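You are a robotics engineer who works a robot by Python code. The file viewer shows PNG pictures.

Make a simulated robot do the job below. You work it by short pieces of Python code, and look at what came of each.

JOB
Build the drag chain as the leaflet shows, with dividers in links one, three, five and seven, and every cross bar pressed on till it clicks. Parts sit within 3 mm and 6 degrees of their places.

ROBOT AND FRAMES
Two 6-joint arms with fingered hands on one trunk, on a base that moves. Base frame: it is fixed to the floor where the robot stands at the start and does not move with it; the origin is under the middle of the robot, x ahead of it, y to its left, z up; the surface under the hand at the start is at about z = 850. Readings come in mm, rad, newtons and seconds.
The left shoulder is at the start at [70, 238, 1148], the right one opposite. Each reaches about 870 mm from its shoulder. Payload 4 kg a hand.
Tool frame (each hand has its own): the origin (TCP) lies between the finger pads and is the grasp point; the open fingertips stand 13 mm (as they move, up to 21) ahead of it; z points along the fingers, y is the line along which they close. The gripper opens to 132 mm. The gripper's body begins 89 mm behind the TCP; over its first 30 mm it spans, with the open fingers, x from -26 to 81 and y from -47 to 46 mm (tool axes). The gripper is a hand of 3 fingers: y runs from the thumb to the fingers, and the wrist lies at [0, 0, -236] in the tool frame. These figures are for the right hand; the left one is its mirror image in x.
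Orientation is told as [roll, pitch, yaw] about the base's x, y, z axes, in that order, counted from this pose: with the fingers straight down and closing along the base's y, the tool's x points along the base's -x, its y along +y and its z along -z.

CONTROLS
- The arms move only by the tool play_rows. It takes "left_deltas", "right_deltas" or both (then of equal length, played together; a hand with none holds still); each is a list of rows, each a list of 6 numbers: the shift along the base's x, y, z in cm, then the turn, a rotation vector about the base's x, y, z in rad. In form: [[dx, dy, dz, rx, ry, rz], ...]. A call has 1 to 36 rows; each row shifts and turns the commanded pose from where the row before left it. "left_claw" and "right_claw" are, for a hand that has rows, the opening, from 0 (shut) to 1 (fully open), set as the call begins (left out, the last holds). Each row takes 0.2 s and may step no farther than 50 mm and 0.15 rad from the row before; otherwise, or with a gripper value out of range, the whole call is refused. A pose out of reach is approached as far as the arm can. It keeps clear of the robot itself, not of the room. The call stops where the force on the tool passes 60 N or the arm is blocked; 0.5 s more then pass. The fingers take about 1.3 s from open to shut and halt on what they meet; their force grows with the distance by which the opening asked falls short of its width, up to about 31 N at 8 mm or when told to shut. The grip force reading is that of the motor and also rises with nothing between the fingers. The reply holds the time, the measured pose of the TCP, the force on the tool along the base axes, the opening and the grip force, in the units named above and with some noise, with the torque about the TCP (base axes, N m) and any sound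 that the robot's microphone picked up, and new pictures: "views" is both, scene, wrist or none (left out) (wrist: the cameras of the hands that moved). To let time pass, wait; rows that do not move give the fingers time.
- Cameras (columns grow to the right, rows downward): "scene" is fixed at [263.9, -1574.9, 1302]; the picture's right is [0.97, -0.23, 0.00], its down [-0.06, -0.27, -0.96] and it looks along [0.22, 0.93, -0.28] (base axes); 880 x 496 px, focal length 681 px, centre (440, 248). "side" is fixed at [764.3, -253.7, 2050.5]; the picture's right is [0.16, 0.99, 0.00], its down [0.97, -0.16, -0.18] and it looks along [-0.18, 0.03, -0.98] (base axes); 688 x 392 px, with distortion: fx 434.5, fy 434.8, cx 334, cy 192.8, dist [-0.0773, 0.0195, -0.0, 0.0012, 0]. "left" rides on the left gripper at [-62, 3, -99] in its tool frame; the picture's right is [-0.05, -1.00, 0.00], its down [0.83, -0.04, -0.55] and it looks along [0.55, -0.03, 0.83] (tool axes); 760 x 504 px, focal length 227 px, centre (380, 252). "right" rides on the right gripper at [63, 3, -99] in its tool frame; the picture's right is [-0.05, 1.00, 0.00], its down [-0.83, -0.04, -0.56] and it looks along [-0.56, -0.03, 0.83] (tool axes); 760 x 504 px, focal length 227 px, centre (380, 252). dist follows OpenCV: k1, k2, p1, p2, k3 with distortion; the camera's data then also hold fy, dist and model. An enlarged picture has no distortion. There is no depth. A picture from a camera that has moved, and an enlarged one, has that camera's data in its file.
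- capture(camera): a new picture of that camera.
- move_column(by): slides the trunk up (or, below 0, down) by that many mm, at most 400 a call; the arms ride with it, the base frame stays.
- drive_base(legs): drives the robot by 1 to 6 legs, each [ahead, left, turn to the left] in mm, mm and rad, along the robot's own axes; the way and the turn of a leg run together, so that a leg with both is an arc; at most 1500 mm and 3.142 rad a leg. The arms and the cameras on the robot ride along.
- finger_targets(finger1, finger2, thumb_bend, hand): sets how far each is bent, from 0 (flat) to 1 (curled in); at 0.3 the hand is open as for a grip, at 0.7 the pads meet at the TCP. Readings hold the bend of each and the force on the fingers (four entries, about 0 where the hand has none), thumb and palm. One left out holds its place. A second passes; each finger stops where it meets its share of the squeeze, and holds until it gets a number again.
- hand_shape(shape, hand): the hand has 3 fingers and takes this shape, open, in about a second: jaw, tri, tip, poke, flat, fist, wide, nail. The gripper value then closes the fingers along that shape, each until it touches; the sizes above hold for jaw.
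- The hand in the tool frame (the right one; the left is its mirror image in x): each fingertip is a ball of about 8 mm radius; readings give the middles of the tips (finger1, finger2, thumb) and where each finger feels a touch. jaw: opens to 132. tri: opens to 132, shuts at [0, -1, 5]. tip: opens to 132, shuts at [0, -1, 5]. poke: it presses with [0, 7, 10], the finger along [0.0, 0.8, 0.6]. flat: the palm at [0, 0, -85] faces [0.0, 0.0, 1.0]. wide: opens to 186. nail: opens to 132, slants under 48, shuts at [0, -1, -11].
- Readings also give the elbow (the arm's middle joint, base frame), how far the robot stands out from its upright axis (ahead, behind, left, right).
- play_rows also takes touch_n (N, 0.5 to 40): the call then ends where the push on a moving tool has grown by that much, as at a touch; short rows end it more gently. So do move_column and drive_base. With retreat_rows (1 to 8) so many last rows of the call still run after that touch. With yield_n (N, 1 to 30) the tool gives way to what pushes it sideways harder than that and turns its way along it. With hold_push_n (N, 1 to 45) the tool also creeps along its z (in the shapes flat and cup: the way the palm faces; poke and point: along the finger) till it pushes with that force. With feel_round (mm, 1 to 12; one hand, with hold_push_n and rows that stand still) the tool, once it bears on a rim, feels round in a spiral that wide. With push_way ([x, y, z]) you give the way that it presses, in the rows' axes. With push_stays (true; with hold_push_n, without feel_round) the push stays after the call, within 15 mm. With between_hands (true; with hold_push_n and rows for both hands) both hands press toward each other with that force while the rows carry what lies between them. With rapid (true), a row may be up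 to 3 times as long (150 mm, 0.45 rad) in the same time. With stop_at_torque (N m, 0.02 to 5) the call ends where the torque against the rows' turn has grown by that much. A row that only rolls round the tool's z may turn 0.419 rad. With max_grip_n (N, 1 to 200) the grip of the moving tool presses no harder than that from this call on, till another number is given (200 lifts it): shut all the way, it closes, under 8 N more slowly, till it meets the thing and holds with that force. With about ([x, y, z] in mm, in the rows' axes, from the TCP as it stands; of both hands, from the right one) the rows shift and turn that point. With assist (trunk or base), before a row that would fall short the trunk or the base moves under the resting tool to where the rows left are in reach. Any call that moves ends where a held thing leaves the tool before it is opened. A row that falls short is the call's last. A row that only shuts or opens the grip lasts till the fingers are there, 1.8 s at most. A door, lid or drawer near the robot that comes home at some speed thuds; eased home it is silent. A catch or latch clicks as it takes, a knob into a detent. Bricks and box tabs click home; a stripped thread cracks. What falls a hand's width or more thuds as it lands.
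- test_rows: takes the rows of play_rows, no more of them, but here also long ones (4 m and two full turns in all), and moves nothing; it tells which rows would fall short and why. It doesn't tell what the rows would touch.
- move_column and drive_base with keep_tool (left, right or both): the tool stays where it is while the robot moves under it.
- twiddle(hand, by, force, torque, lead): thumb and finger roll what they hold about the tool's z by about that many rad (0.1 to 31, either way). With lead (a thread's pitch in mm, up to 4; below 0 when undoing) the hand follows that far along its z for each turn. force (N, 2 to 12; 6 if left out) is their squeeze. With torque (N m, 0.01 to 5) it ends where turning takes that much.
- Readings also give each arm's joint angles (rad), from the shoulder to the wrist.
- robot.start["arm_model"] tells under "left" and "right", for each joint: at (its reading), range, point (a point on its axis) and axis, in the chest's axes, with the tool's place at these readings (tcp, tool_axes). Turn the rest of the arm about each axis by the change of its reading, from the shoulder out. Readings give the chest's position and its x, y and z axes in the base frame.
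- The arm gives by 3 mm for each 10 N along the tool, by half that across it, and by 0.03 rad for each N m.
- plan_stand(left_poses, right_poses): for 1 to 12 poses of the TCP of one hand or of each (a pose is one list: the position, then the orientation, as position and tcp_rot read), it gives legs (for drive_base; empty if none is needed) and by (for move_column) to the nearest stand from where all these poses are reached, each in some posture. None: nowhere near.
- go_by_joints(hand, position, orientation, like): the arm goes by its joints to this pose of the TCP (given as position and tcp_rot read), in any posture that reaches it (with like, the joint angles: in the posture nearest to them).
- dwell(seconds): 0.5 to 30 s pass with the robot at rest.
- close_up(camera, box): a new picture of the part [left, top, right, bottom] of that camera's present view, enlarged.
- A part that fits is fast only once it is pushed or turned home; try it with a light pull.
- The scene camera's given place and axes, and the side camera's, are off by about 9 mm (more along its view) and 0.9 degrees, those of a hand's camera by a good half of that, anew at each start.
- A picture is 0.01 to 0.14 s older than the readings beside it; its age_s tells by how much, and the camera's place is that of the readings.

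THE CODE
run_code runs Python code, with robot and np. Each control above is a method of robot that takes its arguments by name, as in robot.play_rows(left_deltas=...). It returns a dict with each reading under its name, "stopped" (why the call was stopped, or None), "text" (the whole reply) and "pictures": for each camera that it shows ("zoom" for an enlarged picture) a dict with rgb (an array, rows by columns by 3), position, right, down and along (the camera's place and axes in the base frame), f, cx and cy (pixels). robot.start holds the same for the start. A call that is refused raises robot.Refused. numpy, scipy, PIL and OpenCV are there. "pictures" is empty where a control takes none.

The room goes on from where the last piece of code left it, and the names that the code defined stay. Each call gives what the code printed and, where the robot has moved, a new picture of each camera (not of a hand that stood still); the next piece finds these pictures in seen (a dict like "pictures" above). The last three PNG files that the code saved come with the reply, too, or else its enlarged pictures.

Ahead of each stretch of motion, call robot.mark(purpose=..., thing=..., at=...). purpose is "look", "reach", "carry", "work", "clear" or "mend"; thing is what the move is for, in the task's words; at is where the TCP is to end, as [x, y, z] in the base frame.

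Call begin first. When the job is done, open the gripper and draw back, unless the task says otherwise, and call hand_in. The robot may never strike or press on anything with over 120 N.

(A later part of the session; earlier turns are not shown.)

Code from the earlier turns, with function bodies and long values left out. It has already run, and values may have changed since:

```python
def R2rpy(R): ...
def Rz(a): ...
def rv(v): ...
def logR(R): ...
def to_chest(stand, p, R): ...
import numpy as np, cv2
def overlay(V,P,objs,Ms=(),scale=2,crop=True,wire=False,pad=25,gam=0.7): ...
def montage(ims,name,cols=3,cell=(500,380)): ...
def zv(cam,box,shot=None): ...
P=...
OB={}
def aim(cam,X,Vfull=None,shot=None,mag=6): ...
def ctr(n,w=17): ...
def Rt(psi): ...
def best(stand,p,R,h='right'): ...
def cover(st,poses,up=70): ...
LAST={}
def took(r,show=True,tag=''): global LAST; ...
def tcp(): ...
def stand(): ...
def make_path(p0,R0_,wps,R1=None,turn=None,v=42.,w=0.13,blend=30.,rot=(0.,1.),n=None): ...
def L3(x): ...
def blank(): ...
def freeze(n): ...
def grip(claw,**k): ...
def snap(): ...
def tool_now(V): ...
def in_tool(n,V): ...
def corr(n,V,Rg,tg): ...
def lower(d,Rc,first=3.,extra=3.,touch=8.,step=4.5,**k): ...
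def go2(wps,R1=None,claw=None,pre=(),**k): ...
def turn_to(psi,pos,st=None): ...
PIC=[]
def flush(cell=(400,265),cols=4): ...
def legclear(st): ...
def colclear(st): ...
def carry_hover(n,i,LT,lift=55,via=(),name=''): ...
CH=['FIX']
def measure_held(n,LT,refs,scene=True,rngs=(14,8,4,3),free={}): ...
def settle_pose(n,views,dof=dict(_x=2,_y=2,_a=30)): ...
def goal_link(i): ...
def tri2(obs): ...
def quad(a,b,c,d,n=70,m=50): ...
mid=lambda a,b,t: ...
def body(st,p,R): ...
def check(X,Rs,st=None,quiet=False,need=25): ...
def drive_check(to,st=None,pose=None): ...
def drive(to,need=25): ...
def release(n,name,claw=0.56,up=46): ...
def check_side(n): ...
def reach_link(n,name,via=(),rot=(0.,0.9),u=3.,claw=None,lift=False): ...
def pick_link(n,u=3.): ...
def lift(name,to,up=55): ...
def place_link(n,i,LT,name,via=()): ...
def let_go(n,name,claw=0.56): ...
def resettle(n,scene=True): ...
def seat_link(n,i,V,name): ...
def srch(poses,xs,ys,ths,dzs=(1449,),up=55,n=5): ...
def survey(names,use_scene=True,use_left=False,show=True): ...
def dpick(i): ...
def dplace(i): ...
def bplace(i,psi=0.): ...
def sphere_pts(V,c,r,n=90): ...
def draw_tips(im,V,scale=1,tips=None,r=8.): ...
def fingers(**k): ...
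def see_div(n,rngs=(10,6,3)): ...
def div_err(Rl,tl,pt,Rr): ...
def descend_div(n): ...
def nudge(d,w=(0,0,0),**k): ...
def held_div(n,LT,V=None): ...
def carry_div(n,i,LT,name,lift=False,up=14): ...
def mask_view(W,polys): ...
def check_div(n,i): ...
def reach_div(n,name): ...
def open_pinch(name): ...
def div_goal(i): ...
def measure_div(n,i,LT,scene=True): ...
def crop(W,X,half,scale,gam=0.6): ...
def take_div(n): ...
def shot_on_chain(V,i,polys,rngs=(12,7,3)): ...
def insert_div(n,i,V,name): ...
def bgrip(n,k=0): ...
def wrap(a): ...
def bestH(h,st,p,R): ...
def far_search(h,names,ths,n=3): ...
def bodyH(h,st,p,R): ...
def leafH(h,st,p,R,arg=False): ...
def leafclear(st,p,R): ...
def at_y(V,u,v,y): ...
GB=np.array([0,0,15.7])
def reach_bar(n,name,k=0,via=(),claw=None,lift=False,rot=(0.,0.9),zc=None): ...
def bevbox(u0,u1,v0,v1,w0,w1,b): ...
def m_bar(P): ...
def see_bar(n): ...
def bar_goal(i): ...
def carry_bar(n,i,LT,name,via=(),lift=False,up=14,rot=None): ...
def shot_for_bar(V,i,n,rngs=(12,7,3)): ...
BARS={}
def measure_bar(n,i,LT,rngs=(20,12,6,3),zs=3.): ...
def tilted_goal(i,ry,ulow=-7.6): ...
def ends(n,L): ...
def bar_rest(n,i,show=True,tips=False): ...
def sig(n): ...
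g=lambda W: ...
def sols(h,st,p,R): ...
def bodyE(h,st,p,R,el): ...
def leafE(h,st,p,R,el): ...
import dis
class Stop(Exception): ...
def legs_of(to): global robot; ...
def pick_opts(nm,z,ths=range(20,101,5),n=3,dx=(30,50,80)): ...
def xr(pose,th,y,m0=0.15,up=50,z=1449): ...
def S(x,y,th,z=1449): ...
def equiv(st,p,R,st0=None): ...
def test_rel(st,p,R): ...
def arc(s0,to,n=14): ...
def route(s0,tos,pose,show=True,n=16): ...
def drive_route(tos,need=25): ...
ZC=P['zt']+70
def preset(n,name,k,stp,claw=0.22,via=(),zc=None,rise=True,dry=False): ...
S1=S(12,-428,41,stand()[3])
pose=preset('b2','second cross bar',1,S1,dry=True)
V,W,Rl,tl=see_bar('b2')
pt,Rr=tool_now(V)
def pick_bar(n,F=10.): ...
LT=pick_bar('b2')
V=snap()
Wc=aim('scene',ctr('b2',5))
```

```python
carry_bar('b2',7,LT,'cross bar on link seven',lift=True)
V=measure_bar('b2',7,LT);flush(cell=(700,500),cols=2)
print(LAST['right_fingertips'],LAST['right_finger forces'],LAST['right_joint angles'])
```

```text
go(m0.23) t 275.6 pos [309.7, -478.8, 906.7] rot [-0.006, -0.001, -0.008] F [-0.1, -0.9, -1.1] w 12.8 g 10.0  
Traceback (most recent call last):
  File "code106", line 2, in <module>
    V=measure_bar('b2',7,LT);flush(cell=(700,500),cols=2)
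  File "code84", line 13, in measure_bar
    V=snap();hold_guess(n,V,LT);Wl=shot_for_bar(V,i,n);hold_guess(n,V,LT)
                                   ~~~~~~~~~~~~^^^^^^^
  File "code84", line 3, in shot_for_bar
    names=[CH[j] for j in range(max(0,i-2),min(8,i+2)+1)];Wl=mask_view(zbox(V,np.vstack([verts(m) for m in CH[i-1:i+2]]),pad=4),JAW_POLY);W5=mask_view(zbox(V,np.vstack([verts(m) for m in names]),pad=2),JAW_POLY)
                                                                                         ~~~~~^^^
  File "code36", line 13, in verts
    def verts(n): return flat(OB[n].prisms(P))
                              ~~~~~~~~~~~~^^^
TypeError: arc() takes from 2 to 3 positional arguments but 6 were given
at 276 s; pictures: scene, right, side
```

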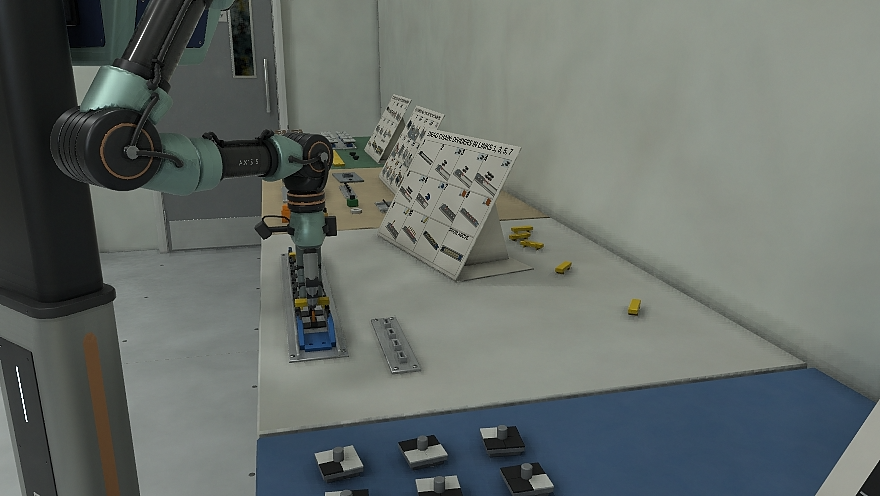

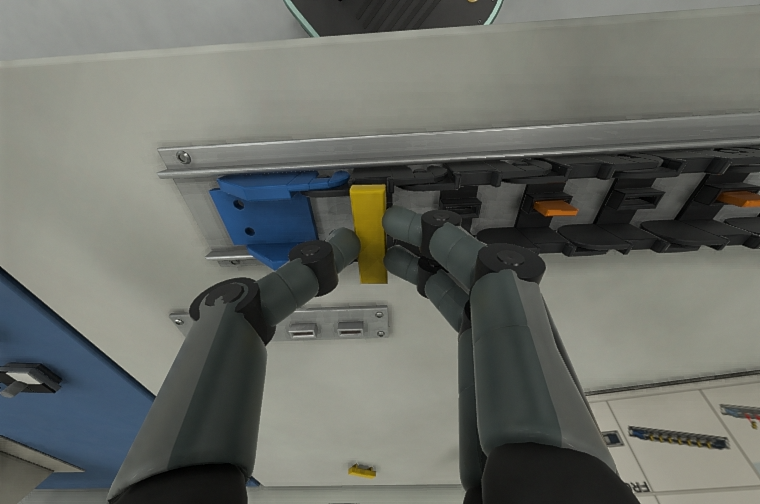

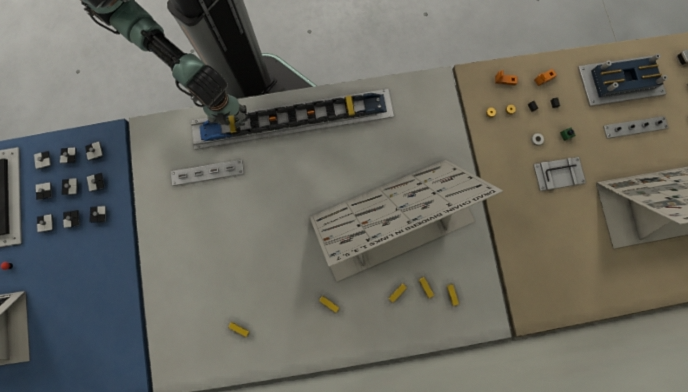

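```python
import linecache,types,re
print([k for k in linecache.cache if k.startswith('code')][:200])
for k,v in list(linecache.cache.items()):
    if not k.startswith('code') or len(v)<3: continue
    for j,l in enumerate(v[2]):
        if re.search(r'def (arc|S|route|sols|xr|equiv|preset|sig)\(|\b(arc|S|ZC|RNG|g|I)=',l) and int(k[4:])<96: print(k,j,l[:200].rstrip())
def names(co):
    s=set(co.co_names)
    for c in co.co_consts:
        if isinstance(c,types.CodeType): s|=names(c)
    return s
def gl(co):
    s={i.argval for i in dis.get_instructions(co) if i.opname=='LOAD_GLOBAL'}
    for c in co.co_consts:
        if isinstance(c,types.CodeType): s|=gl(c)
    return s
mine=set('arc S route sols RNG xr equiv preset ZC Stop g I sig am res out st pose W V Wc e r p R t x y z h n o i ys rows m q el nm th xm psi pc Rc fam bp dz poses t0 S1 names'.split())
fs=[(k,f) for k,f in list(globals().items()) if isinstance(f,types.FunctionType)]
for k,c in list(globals().items()):
    if isinstance(c,type): fs+=[(k+'.'+a,f) for a,f in vars(c).items() if isinstance(f,types.FunctionType)]
for k,f in fs:
    u=gl(f.__code__)&mine
    if u: print(k,f.__code__.co_filename,u)
blank()
```

```text
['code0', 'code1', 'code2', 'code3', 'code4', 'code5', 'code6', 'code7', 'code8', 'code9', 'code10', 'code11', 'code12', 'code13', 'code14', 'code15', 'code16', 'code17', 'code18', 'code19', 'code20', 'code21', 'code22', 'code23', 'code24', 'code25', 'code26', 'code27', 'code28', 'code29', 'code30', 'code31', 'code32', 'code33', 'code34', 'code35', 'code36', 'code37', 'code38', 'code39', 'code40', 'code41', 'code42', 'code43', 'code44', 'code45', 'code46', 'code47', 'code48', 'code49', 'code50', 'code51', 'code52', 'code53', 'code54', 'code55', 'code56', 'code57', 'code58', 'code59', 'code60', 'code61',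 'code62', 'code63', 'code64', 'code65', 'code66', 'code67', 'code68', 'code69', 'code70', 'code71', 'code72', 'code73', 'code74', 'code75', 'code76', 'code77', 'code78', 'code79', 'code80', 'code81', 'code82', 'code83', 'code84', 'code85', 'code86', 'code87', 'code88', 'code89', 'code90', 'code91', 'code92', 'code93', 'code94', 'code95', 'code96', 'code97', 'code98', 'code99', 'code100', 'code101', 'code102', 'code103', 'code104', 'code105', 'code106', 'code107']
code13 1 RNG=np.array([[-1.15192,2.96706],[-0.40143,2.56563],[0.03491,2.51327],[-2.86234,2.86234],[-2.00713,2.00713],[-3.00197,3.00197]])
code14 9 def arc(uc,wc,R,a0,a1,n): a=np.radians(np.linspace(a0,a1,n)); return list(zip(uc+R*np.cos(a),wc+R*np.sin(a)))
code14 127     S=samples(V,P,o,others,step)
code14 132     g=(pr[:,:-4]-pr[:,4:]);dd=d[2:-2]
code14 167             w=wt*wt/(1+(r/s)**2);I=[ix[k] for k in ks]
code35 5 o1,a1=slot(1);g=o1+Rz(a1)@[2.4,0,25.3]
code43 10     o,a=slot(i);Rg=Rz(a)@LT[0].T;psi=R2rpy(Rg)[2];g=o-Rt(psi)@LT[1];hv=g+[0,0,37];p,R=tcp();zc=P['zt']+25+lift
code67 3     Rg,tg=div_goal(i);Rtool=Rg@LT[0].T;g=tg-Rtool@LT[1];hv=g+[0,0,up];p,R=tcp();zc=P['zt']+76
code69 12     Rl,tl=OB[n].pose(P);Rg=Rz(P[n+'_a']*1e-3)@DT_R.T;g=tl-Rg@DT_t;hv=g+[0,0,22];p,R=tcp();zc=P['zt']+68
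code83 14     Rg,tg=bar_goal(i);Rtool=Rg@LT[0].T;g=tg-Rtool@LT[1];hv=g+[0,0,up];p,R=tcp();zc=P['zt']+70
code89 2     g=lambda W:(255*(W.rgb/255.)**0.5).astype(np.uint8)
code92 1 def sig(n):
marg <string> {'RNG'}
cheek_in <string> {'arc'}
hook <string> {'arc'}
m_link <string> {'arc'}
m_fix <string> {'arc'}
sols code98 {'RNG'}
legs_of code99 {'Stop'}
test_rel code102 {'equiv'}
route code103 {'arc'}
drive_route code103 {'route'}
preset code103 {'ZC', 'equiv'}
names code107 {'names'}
at 276 s; pictures: none, as the robot has not moved
```

```python
leg_arc=arc
def arc(uc,wc,R,a0,a1,n): a=np.radians(np.linspace(a0,a1,n)); return list(zip(uc+R*np.cos(a),wc+R*np.sin(a)))
def route(s0,tos,pose,show=True,n=16):
    s=np.array(s0,float);pc,Rc=to_chest(s,*pose);out=[];legs=[]
    for to in tos:
        U,leg=leg_arc(s,to,n);legs.append(leg)
        for u in U: out.append((leafclear(u,Rz(u[2])@pc+[u[0],u[1],u[3]],Rz(u[2])@Rc),legclear(u[:3]),colclear(u[:3])))
        s=U[-1]
    out=np.min(out,0)
    if show: print('  route clearances (leaflet, legs, column)',out.round(),'hand ends at',(Rz(u[2])@pc+[u[0],u[1],u[3]]).round())
    return out,legs
V=measure_bar('b2',7,LT);flush(cell=(700,500),cols=2)
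print(LAST['right_fingertips'],LAST['right_finger forces'],LAST['right_joint angles'])
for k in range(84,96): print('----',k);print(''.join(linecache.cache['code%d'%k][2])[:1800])
```

```text
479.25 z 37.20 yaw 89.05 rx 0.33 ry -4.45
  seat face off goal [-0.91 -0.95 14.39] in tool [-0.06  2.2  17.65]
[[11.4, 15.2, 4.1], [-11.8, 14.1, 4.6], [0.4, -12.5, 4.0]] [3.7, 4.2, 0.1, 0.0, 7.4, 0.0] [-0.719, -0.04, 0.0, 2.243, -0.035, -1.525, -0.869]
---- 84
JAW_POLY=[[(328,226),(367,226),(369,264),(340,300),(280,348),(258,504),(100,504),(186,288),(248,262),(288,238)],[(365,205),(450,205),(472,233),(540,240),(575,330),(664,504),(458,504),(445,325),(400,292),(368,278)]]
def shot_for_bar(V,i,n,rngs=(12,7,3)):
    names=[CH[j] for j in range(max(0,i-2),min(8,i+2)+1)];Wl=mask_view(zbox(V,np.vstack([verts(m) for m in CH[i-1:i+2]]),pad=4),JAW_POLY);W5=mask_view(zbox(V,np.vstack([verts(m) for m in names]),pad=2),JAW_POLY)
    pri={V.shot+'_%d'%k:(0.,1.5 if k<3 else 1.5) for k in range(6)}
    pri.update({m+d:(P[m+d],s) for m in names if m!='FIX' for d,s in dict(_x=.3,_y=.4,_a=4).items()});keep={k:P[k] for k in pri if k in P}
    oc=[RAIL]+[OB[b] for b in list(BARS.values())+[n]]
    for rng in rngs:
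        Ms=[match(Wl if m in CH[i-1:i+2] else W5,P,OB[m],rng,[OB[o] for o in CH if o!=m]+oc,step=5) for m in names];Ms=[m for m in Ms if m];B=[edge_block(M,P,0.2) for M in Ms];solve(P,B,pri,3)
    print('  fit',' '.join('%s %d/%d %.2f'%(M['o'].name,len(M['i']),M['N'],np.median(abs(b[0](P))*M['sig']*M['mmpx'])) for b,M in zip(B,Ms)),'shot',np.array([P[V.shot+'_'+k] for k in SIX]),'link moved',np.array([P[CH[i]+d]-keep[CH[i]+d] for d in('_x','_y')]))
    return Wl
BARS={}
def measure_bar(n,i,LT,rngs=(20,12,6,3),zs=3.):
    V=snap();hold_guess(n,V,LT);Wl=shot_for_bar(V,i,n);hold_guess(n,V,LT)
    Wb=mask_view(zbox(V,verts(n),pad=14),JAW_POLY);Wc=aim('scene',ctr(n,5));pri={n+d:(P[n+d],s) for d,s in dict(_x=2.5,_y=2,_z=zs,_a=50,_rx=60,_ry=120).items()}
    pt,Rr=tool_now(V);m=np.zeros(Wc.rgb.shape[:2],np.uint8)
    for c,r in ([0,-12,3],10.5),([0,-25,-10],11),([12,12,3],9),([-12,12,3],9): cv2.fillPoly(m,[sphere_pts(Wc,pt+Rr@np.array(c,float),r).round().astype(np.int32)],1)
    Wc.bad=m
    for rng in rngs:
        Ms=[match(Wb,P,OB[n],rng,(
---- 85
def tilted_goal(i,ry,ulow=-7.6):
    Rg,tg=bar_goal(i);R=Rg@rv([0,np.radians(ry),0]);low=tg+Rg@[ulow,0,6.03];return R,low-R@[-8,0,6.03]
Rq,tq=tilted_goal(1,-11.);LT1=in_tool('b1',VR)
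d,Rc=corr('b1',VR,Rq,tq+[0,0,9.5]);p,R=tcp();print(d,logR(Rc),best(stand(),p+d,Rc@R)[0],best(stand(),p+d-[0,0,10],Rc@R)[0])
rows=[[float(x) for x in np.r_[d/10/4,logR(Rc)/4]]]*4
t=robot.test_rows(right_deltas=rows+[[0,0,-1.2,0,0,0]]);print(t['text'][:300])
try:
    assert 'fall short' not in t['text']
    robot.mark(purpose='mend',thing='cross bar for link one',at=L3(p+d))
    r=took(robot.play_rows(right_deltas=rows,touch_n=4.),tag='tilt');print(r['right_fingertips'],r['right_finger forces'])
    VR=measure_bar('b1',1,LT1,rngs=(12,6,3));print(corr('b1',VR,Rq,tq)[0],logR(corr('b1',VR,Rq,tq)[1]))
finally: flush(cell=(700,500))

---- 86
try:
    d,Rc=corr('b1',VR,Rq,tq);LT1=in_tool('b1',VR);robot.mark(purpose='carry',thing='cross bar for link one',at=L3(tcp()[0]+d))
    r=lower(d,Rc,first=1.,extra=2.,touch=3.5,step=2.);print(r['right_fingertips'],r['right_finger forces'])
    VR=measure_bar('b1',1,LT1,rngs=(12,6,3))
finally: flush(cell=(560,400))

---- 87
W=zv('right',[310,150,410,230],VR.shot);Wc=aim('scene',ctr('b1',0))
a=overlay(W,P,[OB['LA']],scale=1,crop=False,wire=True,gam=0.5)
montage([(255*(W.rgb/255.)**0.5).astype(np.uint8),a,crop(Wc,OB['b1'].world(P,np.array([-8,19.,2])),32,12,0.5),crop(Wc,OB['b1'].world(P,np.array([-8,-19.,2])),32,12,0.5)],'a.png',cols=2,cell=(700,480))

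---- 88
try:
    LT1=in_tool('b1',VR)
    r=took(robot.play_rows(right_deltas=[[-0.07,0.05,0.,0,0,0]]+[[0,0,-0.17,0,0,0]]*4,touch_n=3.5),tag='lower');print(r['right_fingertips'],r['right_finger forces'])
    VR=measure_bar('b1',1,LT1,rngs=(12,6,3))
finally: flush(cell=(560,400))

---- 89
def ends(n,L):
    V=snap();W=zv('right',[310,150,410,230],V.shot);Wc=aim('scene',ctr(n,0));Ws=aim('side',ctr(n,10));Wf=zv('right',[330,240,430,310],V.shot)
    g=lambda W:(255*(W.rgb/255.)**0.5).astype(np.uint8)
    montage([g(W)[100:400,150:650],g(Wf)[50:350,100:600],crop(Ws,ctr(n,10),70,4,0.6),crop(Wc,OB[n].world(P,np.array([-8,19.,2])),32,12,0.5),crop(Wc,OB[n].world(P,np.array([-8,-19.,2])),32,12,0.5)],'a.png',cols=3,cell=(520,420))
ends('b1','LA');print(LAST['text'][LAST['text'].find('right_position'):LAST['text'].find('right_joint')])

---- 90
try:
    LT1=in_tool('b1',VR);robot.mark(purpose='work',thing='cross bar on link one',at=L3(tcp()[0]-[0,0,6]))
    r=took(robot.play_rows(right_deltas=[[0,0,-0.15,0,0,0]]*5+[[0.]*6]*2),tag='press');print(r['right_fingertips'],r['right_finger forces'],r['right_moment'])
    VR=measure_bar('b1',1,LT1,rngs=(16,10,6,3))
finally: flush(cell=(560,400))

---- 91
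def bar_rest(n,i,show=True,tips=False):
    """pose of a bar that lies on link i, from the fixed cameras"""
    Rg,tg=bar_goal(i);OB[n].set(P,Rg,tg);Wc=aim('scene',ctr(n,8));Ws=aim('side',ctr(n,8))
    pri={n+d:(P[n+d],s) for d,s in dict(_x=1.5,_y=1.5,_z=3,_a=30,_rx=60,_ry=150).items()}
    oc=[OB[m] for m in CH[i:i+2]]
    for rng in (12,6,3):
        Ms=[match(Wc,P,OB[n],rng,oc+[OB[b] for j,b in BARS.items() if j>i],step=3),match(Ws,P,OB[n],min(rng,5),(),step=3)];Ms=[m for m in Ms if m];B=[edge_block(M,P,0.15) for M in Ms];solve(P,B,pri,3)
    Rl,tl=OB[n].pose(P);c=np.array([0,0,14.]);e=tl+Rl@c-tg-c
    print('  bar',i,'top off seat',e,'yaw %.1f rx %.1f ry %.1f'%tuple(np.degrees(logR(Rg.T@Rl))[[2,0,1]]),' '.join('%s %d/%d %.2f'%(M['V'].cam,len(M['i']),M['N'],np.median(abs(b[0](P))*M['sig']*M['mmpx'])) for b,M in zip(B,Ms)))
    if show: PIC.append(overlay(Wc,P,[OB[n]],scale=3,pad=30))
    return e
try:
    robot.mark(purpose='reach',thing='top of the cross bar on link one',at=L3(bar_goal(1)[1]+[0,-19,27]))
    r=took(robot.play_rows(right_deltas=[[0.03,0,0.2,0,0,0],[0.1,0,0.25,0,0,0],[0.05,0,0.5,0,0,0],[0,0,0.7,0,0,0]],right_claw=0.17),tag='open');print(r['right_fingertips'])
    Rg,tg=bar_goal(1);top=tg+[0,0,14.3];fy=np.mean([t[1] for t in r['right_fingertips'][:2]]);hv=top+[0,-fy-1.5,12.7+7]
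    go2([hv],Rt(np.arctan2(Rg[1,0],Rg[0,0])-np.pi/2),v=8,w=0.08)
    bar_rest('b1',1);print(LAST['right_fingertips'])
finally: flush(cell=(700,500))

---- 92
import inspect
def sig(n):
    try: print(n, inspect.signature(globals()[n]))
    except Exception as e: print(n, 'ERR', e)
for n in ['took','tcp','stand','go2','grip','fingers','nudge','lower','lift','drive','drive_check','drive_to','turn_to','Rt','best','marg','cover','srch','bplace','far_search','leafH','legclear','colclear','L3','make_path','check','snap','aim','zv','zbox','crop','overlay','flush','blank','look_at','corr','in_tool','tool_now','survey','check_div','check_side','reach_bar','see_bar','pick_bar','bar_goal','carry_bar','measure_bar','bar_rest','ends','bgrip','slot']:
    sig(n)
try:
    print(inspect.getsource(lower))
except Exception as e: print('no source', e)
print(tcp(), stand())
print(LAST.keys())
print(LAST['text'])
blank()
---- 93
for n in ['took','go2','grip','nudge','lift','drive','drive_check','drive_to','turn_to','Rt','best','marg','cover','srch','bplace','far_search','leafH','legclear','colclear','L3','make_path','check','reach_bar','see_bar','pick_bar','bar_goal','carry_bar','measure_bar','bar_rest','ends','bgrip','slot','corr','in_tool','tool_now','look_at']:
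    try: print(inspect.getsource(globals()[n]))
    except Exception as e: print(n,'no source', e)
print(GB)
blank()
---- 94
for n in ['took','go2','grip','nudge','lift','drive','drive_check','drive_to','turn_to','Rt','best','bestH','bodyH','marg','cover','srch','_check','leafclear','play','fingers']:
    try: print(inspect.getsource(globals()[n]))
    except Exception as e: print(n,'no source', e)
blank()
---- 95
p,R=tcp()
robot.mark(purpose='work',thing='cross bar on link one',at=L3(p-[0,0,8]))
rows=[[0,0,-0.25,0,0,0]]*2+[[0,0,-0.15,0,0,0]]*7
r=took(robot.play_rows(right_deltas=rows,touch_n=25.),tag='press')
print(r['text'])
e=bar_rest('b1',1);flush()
at 276 s; pictures: a.png
```

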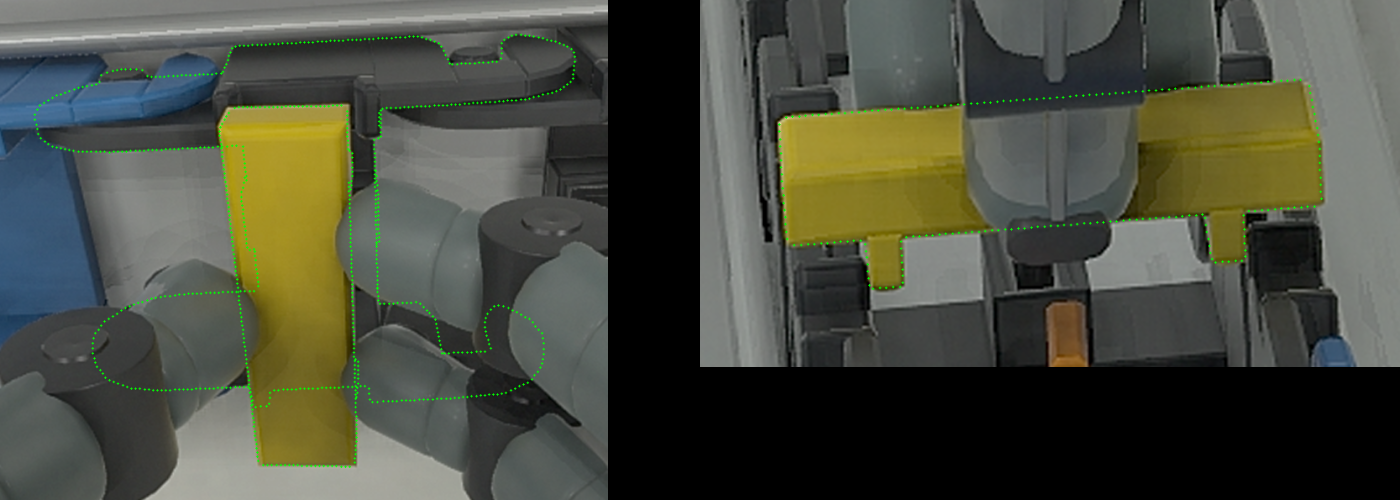

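```python
def seat_corr(n,i,V,keep_roll=0.6):
    Rg,tg=bar_goal(i);Rl,tl=OB[n].pose(P);ry=logR(Rg.T@Rl)[1];c=np.array([0,0,6.]);Rq=Rg@rv([0,np.radians(-2)+(ry-np.radians(-2))*keep_roll,0]);tq=tg+Rg@c-Rq@c
    return corr(n,V,Rq,tq)
try:
    d,Rc=seat_corr('b2',7,V);LT=in_tool('b2',V);print(d,logR(Rc))
    r=lower(d,Rc,first=1.5,extra=1.5,touch=7.,step=3.);print(r['right_fingertips'],r['right_finger forces'],r.get('heard'))
    V=measure_bar('b2',7,LT,rngs=(12,6,3))
finally: flush(cell=(700,500),cols=2)
```

```text
[  0.86   1.15 -14.37] [-0.02 -0.01  0.01]
lower t 277.3 pos [311.0, -476.5, 892.7] rot [-0.018, -0.006, 0.002] F [1.2, -1.0, 1.9] w 12.9 g 10.5  {'heard': 'snap'}
[[11.4, 15.2, 4.1], [-11.8, 14.1, 4.6], [0.4, -12.5, 4.0]] [4.3, 4.6, 0.1, 0.0, 9.3, 0.0] snap
  fit LF 76/101 0.09 LC 52/134 0.07 LE 32/123 0.05 END 45/102 0.04 shot [-1.59  0.68  0.4   0.19 -0.58  0.12] link moved [-0.2   0.17]
  fit right 117/252 0.04 scene 60/182 0.07
b2 x 311.86 y -477.53 z 23.94 yaw 89.61 rx -0.11 ry -2.70
  seat face off goal [-0.08  0.17  1.11] in tool [-0.04  1.9  17.01]
at 277 s; pictures: scene, right, side, a.png
```

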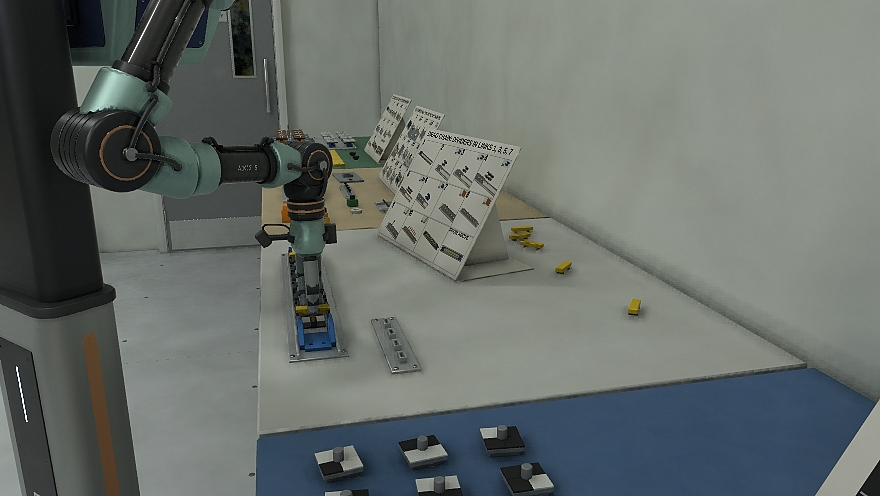

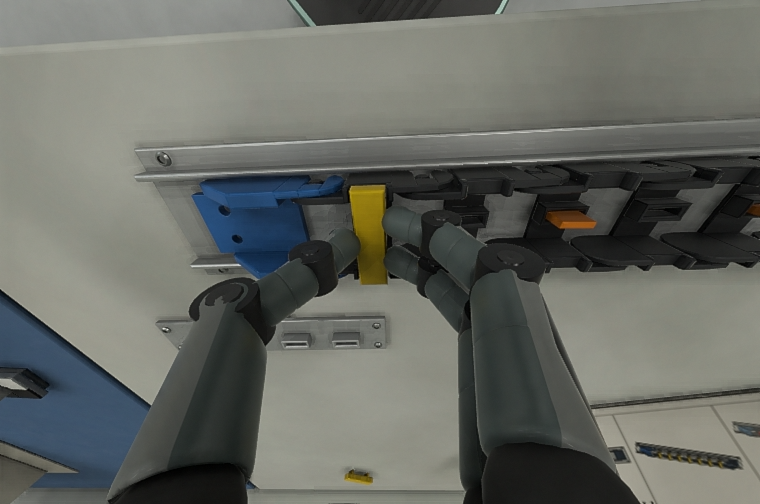

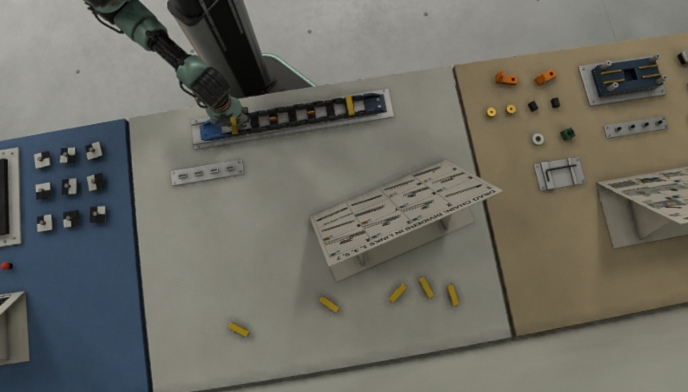

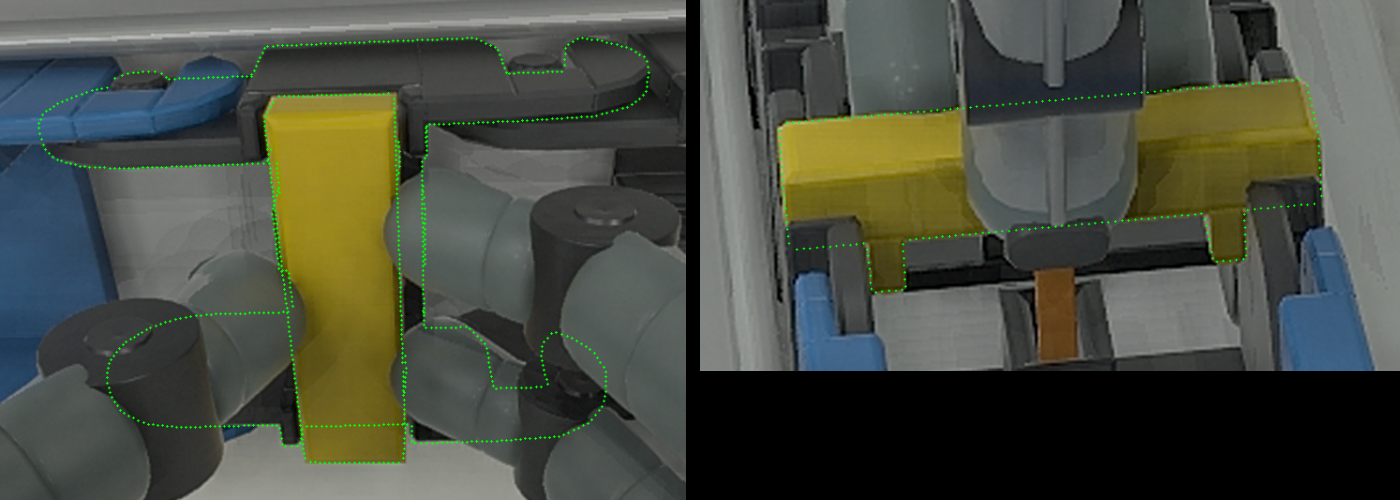

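```python
keepb2={k:P[k] for k in P if k.startswith('b2_')}
bar_rest('b1',1);bar_rest('b2',7)
P.update(keepb2)
def endpics(n):
    Wc=aim('scene',ctr(n,4));return [crop(Wc,OB[n].world(P,np.array([-8,s*22.,8])),34*(1450/np.linalg.norm(ctr(n,4)-[264,-1575,1302])),12,0.5) for s in(1,-1)]
try:
    montage(endpics('b1')+endpics('b2'),'b.png',cols=4,cell=(450,450))
except Exception as e:
    print(e)
    def endpics(n):
        Wc=aim('scene',ctr(n,4));return [crop(Wc,OB[n].world(P,np.array([-8,s*22.,8])),40,10,0.5) for s in(1,-1)]
    montage(endpics('b1')+endpics('b2'),'b.png',cols=4,cell=(450,450))
flush(cell=(700,500),cols=2);print(LAST['text'][-300:])
```

```text
bar 1 top off seat [-0.2   1.21 -0.4 ] yaw 0.7 rx 1.0 ry -2.4 scene 16/105 0.04 side 105/105 0.11
  bar 7 top off seat [-0.04  0.85  2.31] yaw 1.2 rx 0.4 ry 11.2 scene 72/136 0.15 side 71/103 0.59
slice indices must be integers or None or have an __index__ method
the tool's z of: [3.84, -2.094]
trunk travel left (down, up): [-895.0, 45.0]
robot x, y, heading: [15.5, -433.0, 0.72]
stands out: [401.0, 271.0, 583.0, 295.0]
chest position: [11.9, -431.5, 1448.9]
chest axes: [[0.7522, 0.659, -0.0004], [-0.659, 0.7522, -0.0007], [-0.0002, 0.0008, 1.0]]
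heard: snap
at 277 s; pictures: b.png, a.png
```

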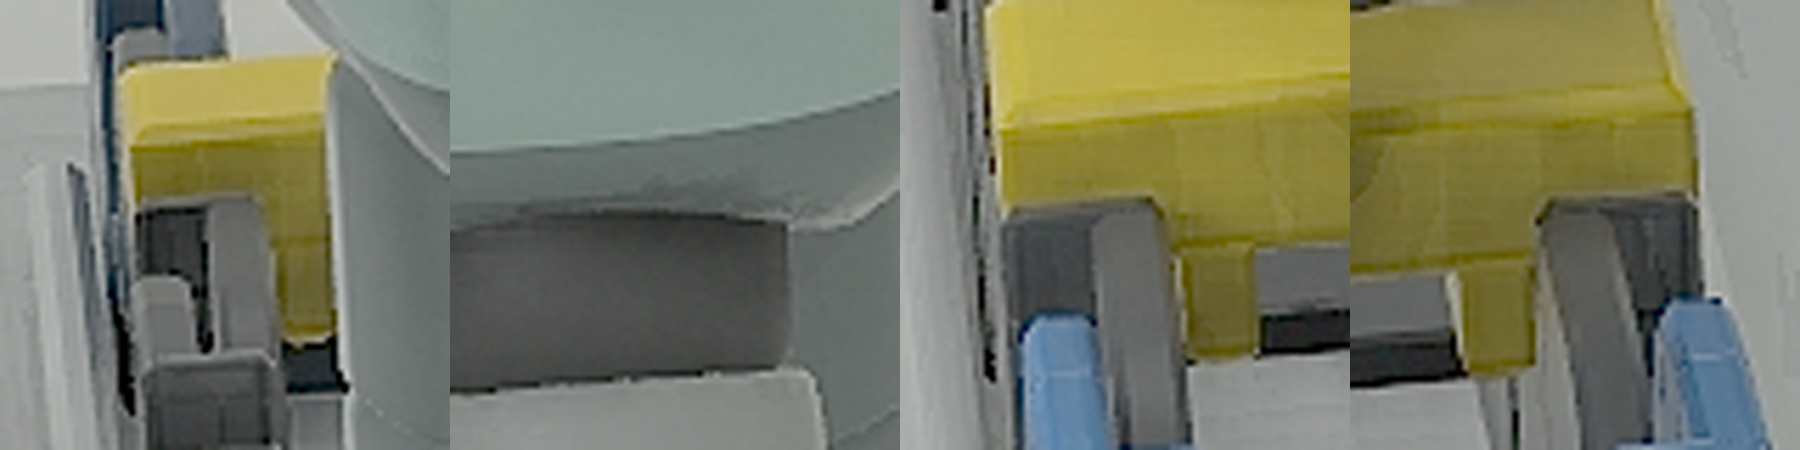

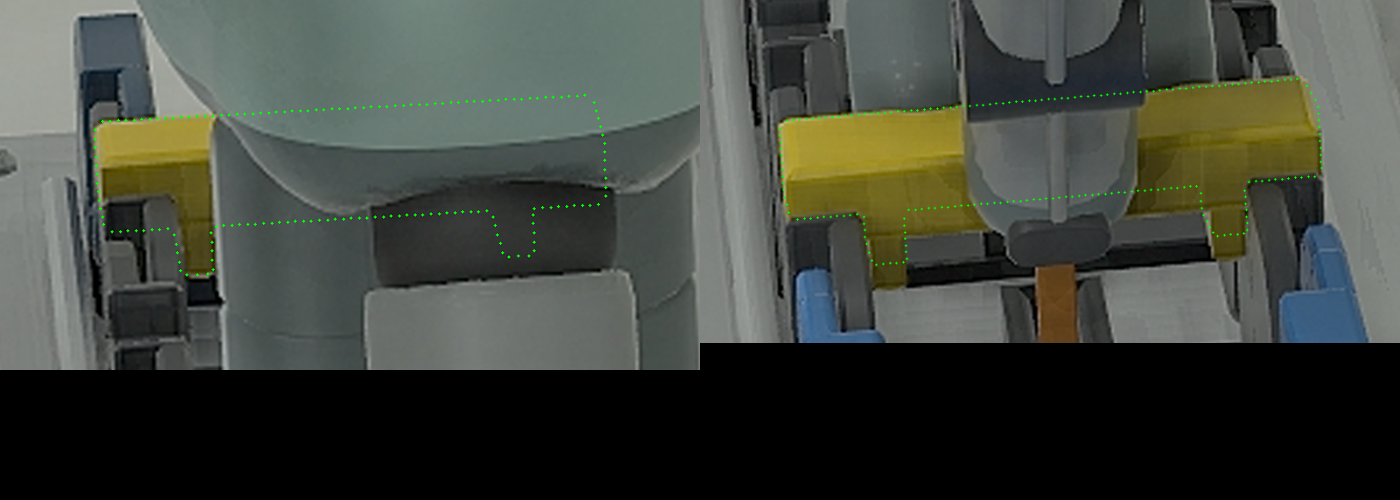

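```python
try:
    LT=in_tool('b2',V);robot.mark(purpose='work',thing='cross bar on link seven',at=L3(tcp()[0]-[0,0,1.5]))
    r=took(robot.play_rows(right_deltas=[[0,0,-0.12,0,0,0]]*3,touch_n=12.),tag='press');print(r['right_fingertips'],r['right_finger forces'],r.get('heard'))
    V=measure_bar('b2',7,LT,rngs=(8,5,3))
    montage(endpics('b2'),'b.png',cols=2,cell=(450,450))
finally: flush(cell=(700,500),cols=2)
```

```text
press t 278.4 pos [311.0, -476.8, 892.2] rot [-0.016, -0.006, 0.002] F [-1.3, -0.2, 8.8] w 13.1 g 10.0  
[[11.4, 14.7, 4.8], [-11.8, 14.1, 4.6], [0.4, -12.5, 4.0]] [5.3, 5.5, 0.0, 0.1, 11.9, 0.0] None
  fit LF 73/99 0.08 LC 50/137 0.08 LE 32/122 0.07 END 45/102 0.02 shot [-1.96  1.18  0.33  0.29 -0.21 -0.27] link moved [-0.02  0.04]
  fit right 118/251 0.05 scene 54/181 0.05
b2 x 311.58 y -477.35 z 23.32 yaw 89.58 rx -0.01 ry -1.71
  seat face off goal [-0.36  0.07  0.48] in tool [ 0.09  1.75 16.17]
at 278 s; pictures: scene, side, b.png, a.png
```

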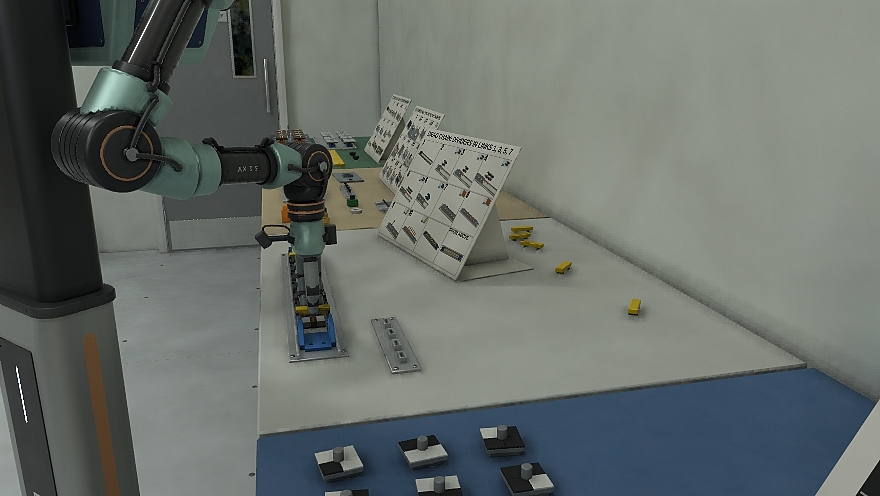

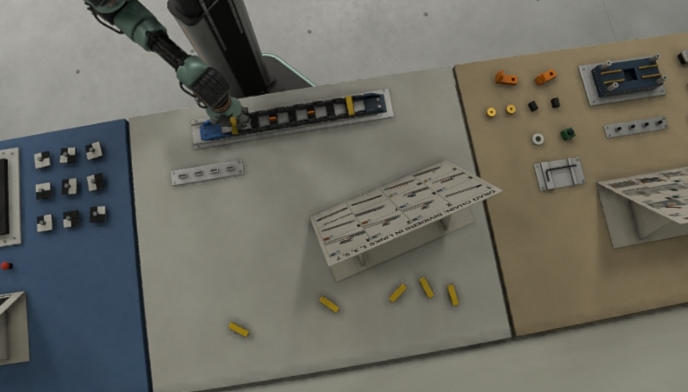

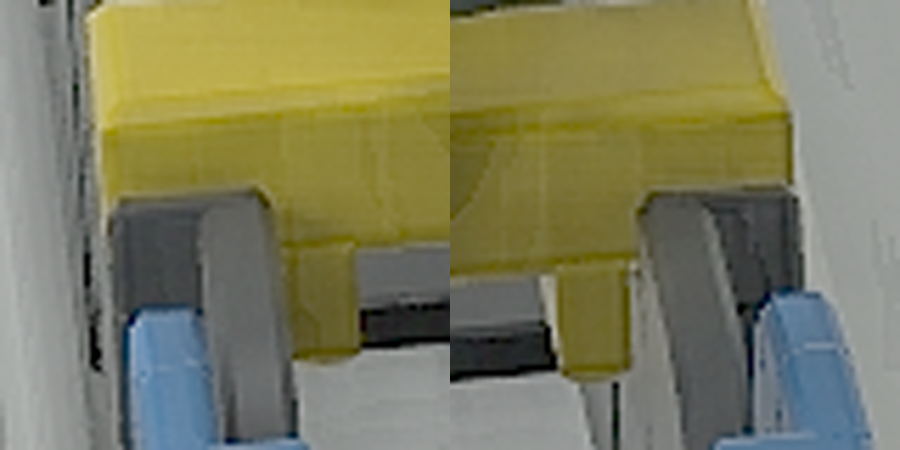

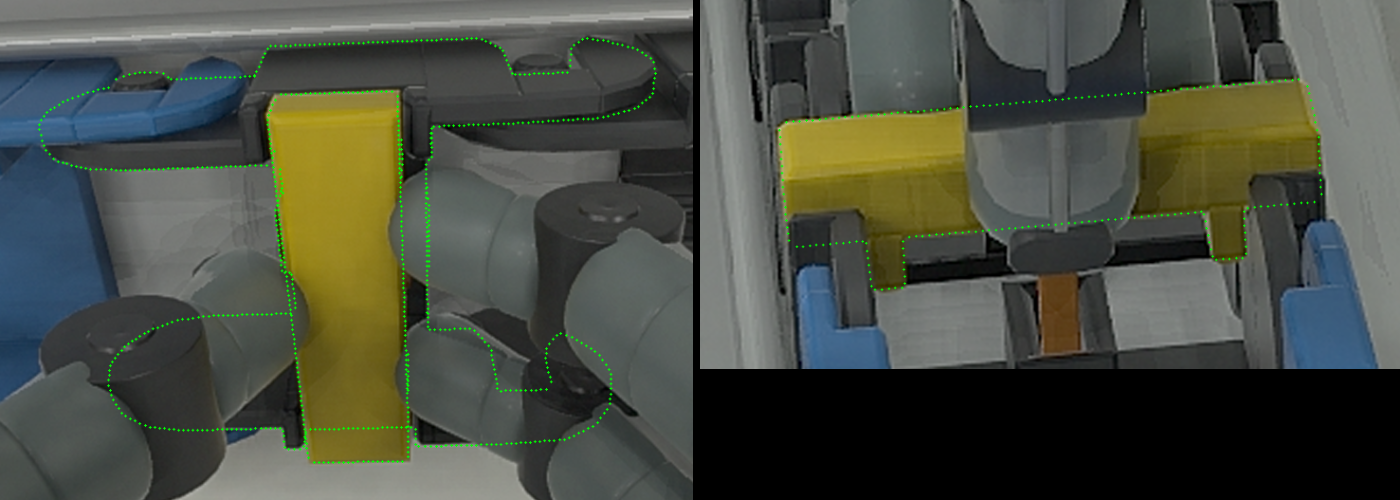

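```python
try:
    c7=OB['LE'].world(P,np.array([0,0,20.]));W0=aim('scene',c7);a0=crop(W0,c7,110,4,0.55)
    robot.mark(purpose='work',thing='light pull on the cross bar on link seven',at=L3(tcp()[0]+[0,0,3]))
    r=took(robot.play_rows(right_deltas=[[0,0,0.24,0,0,0]]*3),tag='pull');print(r['right_fingertips'],r['right_finger forces'],r.get('heard'))
    W1=aim('scene',c7);a1=crop(W1,c7,110,4,0.55)
    montage([a0,a1],'b.png',cols=2,cell=(880,880))
finally: pass
```

```text
pull t 279.5 pos [312.5, -476.3, 895.9] rot [-0.017, -0.005, 0.002] F [1.0, -0.6, -0.9] w 12.7 g 10.2  
[[12.6, 14.7, 4.4], [-11.8, 14.1, 4.6], [0.4, -12.5, 4.0]] [3.7, 4.4, 0.1, 0.0, 7.4, 0.0] None
at 280 s; pictures: scene, right, side, b.png
```

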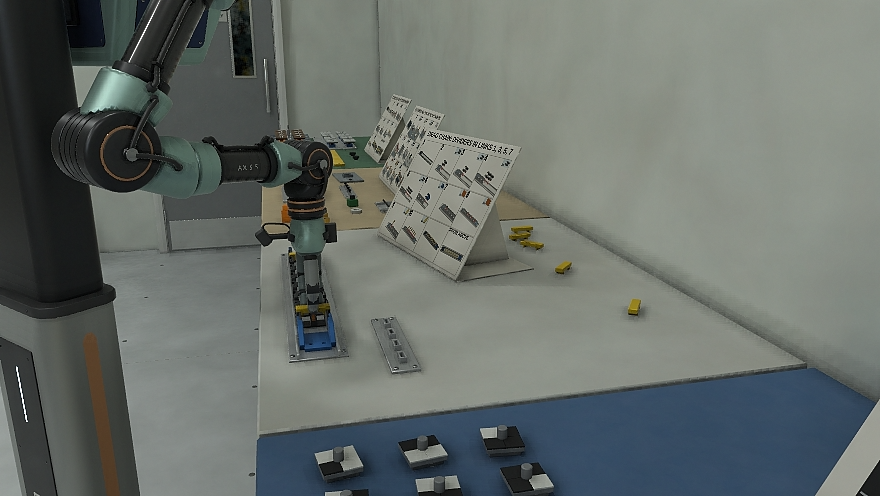

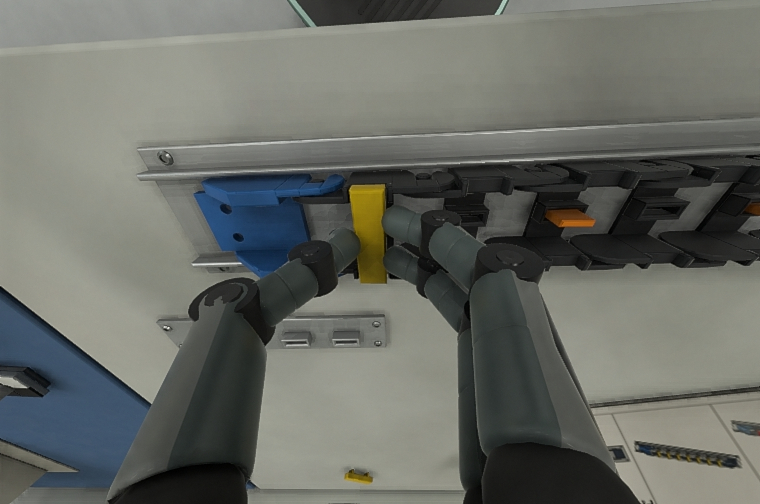

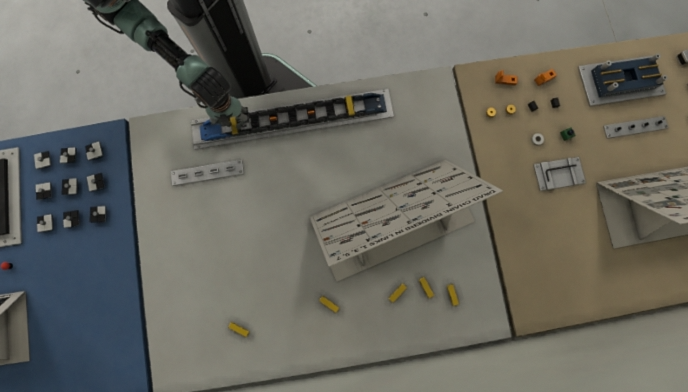

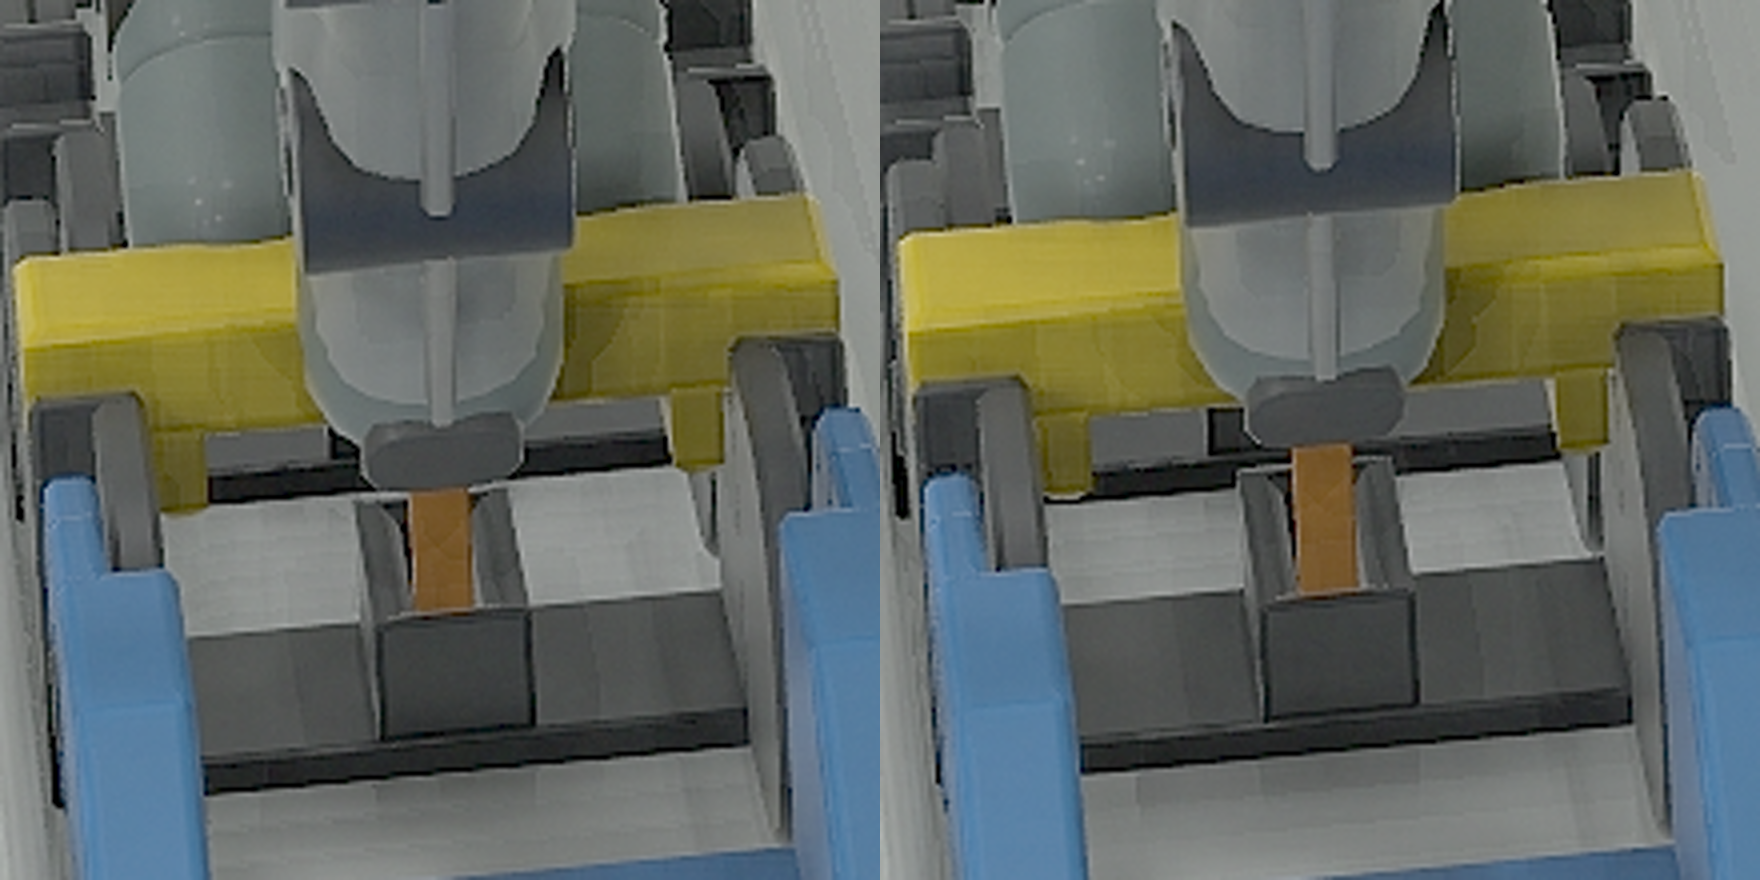

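```python
def preset(n,name,k,stp,claw=0.22,via=(),zc=None,dry=False,sag=0.,dxy=(0,0)):
    """let go, rise, and swing the arm to the posture that it will have over bar n at stand stp; sag: how far the aim lies under the tool now"""
    g,psi=bgrip(n,k);psi=wrap(psi);zc=zc or ZC;p,R=tcp();p1,R1=equiv(stp,np.r_[g[:2]+dxy,zc],Rt(psi))
    w=[np.r_[p[:2],ZC+6]]+list(via)+[p1];kw=dict(turn=turn_to(R2rpy(R1)[2],p1),v=40,w=0.145,blend=[16]+[60]*len(via),rot=(0.12,0.95))
    if dry:
        X,Rs=make_path(p,R,w,R1,**kw);print(len(X),check(X,Rs),X[-1].round());return p1,R1
    robot.mark(purpose='reach',thing=name,at=L3(g));return go2(w,R1,claw=claw,**kw)
def let_go(name,sag=0.,up=12.):
    """open while the push comes off, and rise clear of the bar"""
    p,R=tcp();robot.mark(purpose='clear',thing=name,at=L3(p+[0,0,up]))
    return took(robot.play_rows(right_deltas=[[0,0,sag/10,0,0,0],[0,0,0.1,0,0,0],[0,0,0.4,0,0,0],[0,0,(up-5)/10,0,0,0]],right_claw=0.2),tag='let go')
z0=stand()[3];S2=S(148,-420,45,z0);S3=S(-12,-392,45,z0)
print(cover(S2,[(bgrip('b3',1)[0],wrap(bgrip('b3',1)[1]))],55),cover(S3,[bplace(6)],45),best(S3,bplace(6)[0]+[0,0,40],Rt(0))[0])
pose=preset('b3','third cross bar',1,S2,dry=True);route(stand(),[S2],pose)
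robot.mark(purpose='work',thing='cross bar on link seven',at=L3(tcp()[0]-[0,0,3.5]))
r=took(robot.play_rows(right_deltas=[[0,0,-0.22,0,0,0]]*2,touch_n=6.),tag='down')
BARS[7]='b2'
let_go('cross bar on link seven',sag=0.3)
try: survey(CH[1:])
finally: flush()
```

```text
0.3039356207173149 0.1991726875089368 [-0.68  0.09  2.3   0.07 -1.62 -0.72]
  rows 16 margins [0.44 0.33 0.22 2.01 0.38 0.88] jump 0.20 elbow zmin 1179
  leaflet clearance 216
17 0.22116335314271973 [ 729. -601.  923.]
  route clearances (leaflet, legs, column) [250. 104.  54.] hand ends at [ 875. -542.  923.]
down t 280.2 pos [311.6, -477.3, 893.7] rot [-0.017, -0.005, 0.002] F [-0.4, 0.1, 3.5] w 12.7 g 9.8  
let go t 282.3 pos [311.6, -477.6, 903.4] rot [-0.016, -0.005, 0.002] F [0.6, -0.3, -0.6] w 25.7 g 0.2  
   1 LA off place [1.21 0.67 0.18] moved [0.33 1.06]
   2 LB off place [ 0.47  0.03 -0.13] moved [0.24 0.96]
   3 LG off place [-0.58 -0.04  0.1 ] moved [-0.02  1.69]
   4 LD off place [-0.2   0.35 -0.42] moved [0.16 1.47]
   5 LF off place [-0.63  0.79 -0.56] moved [-0.11  1.15]
   6 LC off place [-0.02  1.56 -0.6 ] moved [-0.24  1.35]
   7 LE off place [ 0.3   0.98 -0.55] moved [-0.17  0.28]
   8 END off place [0.61 1.72 0.01] moved [-0.05  0.99]
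at 282 s; pictures: scene, right, side
```

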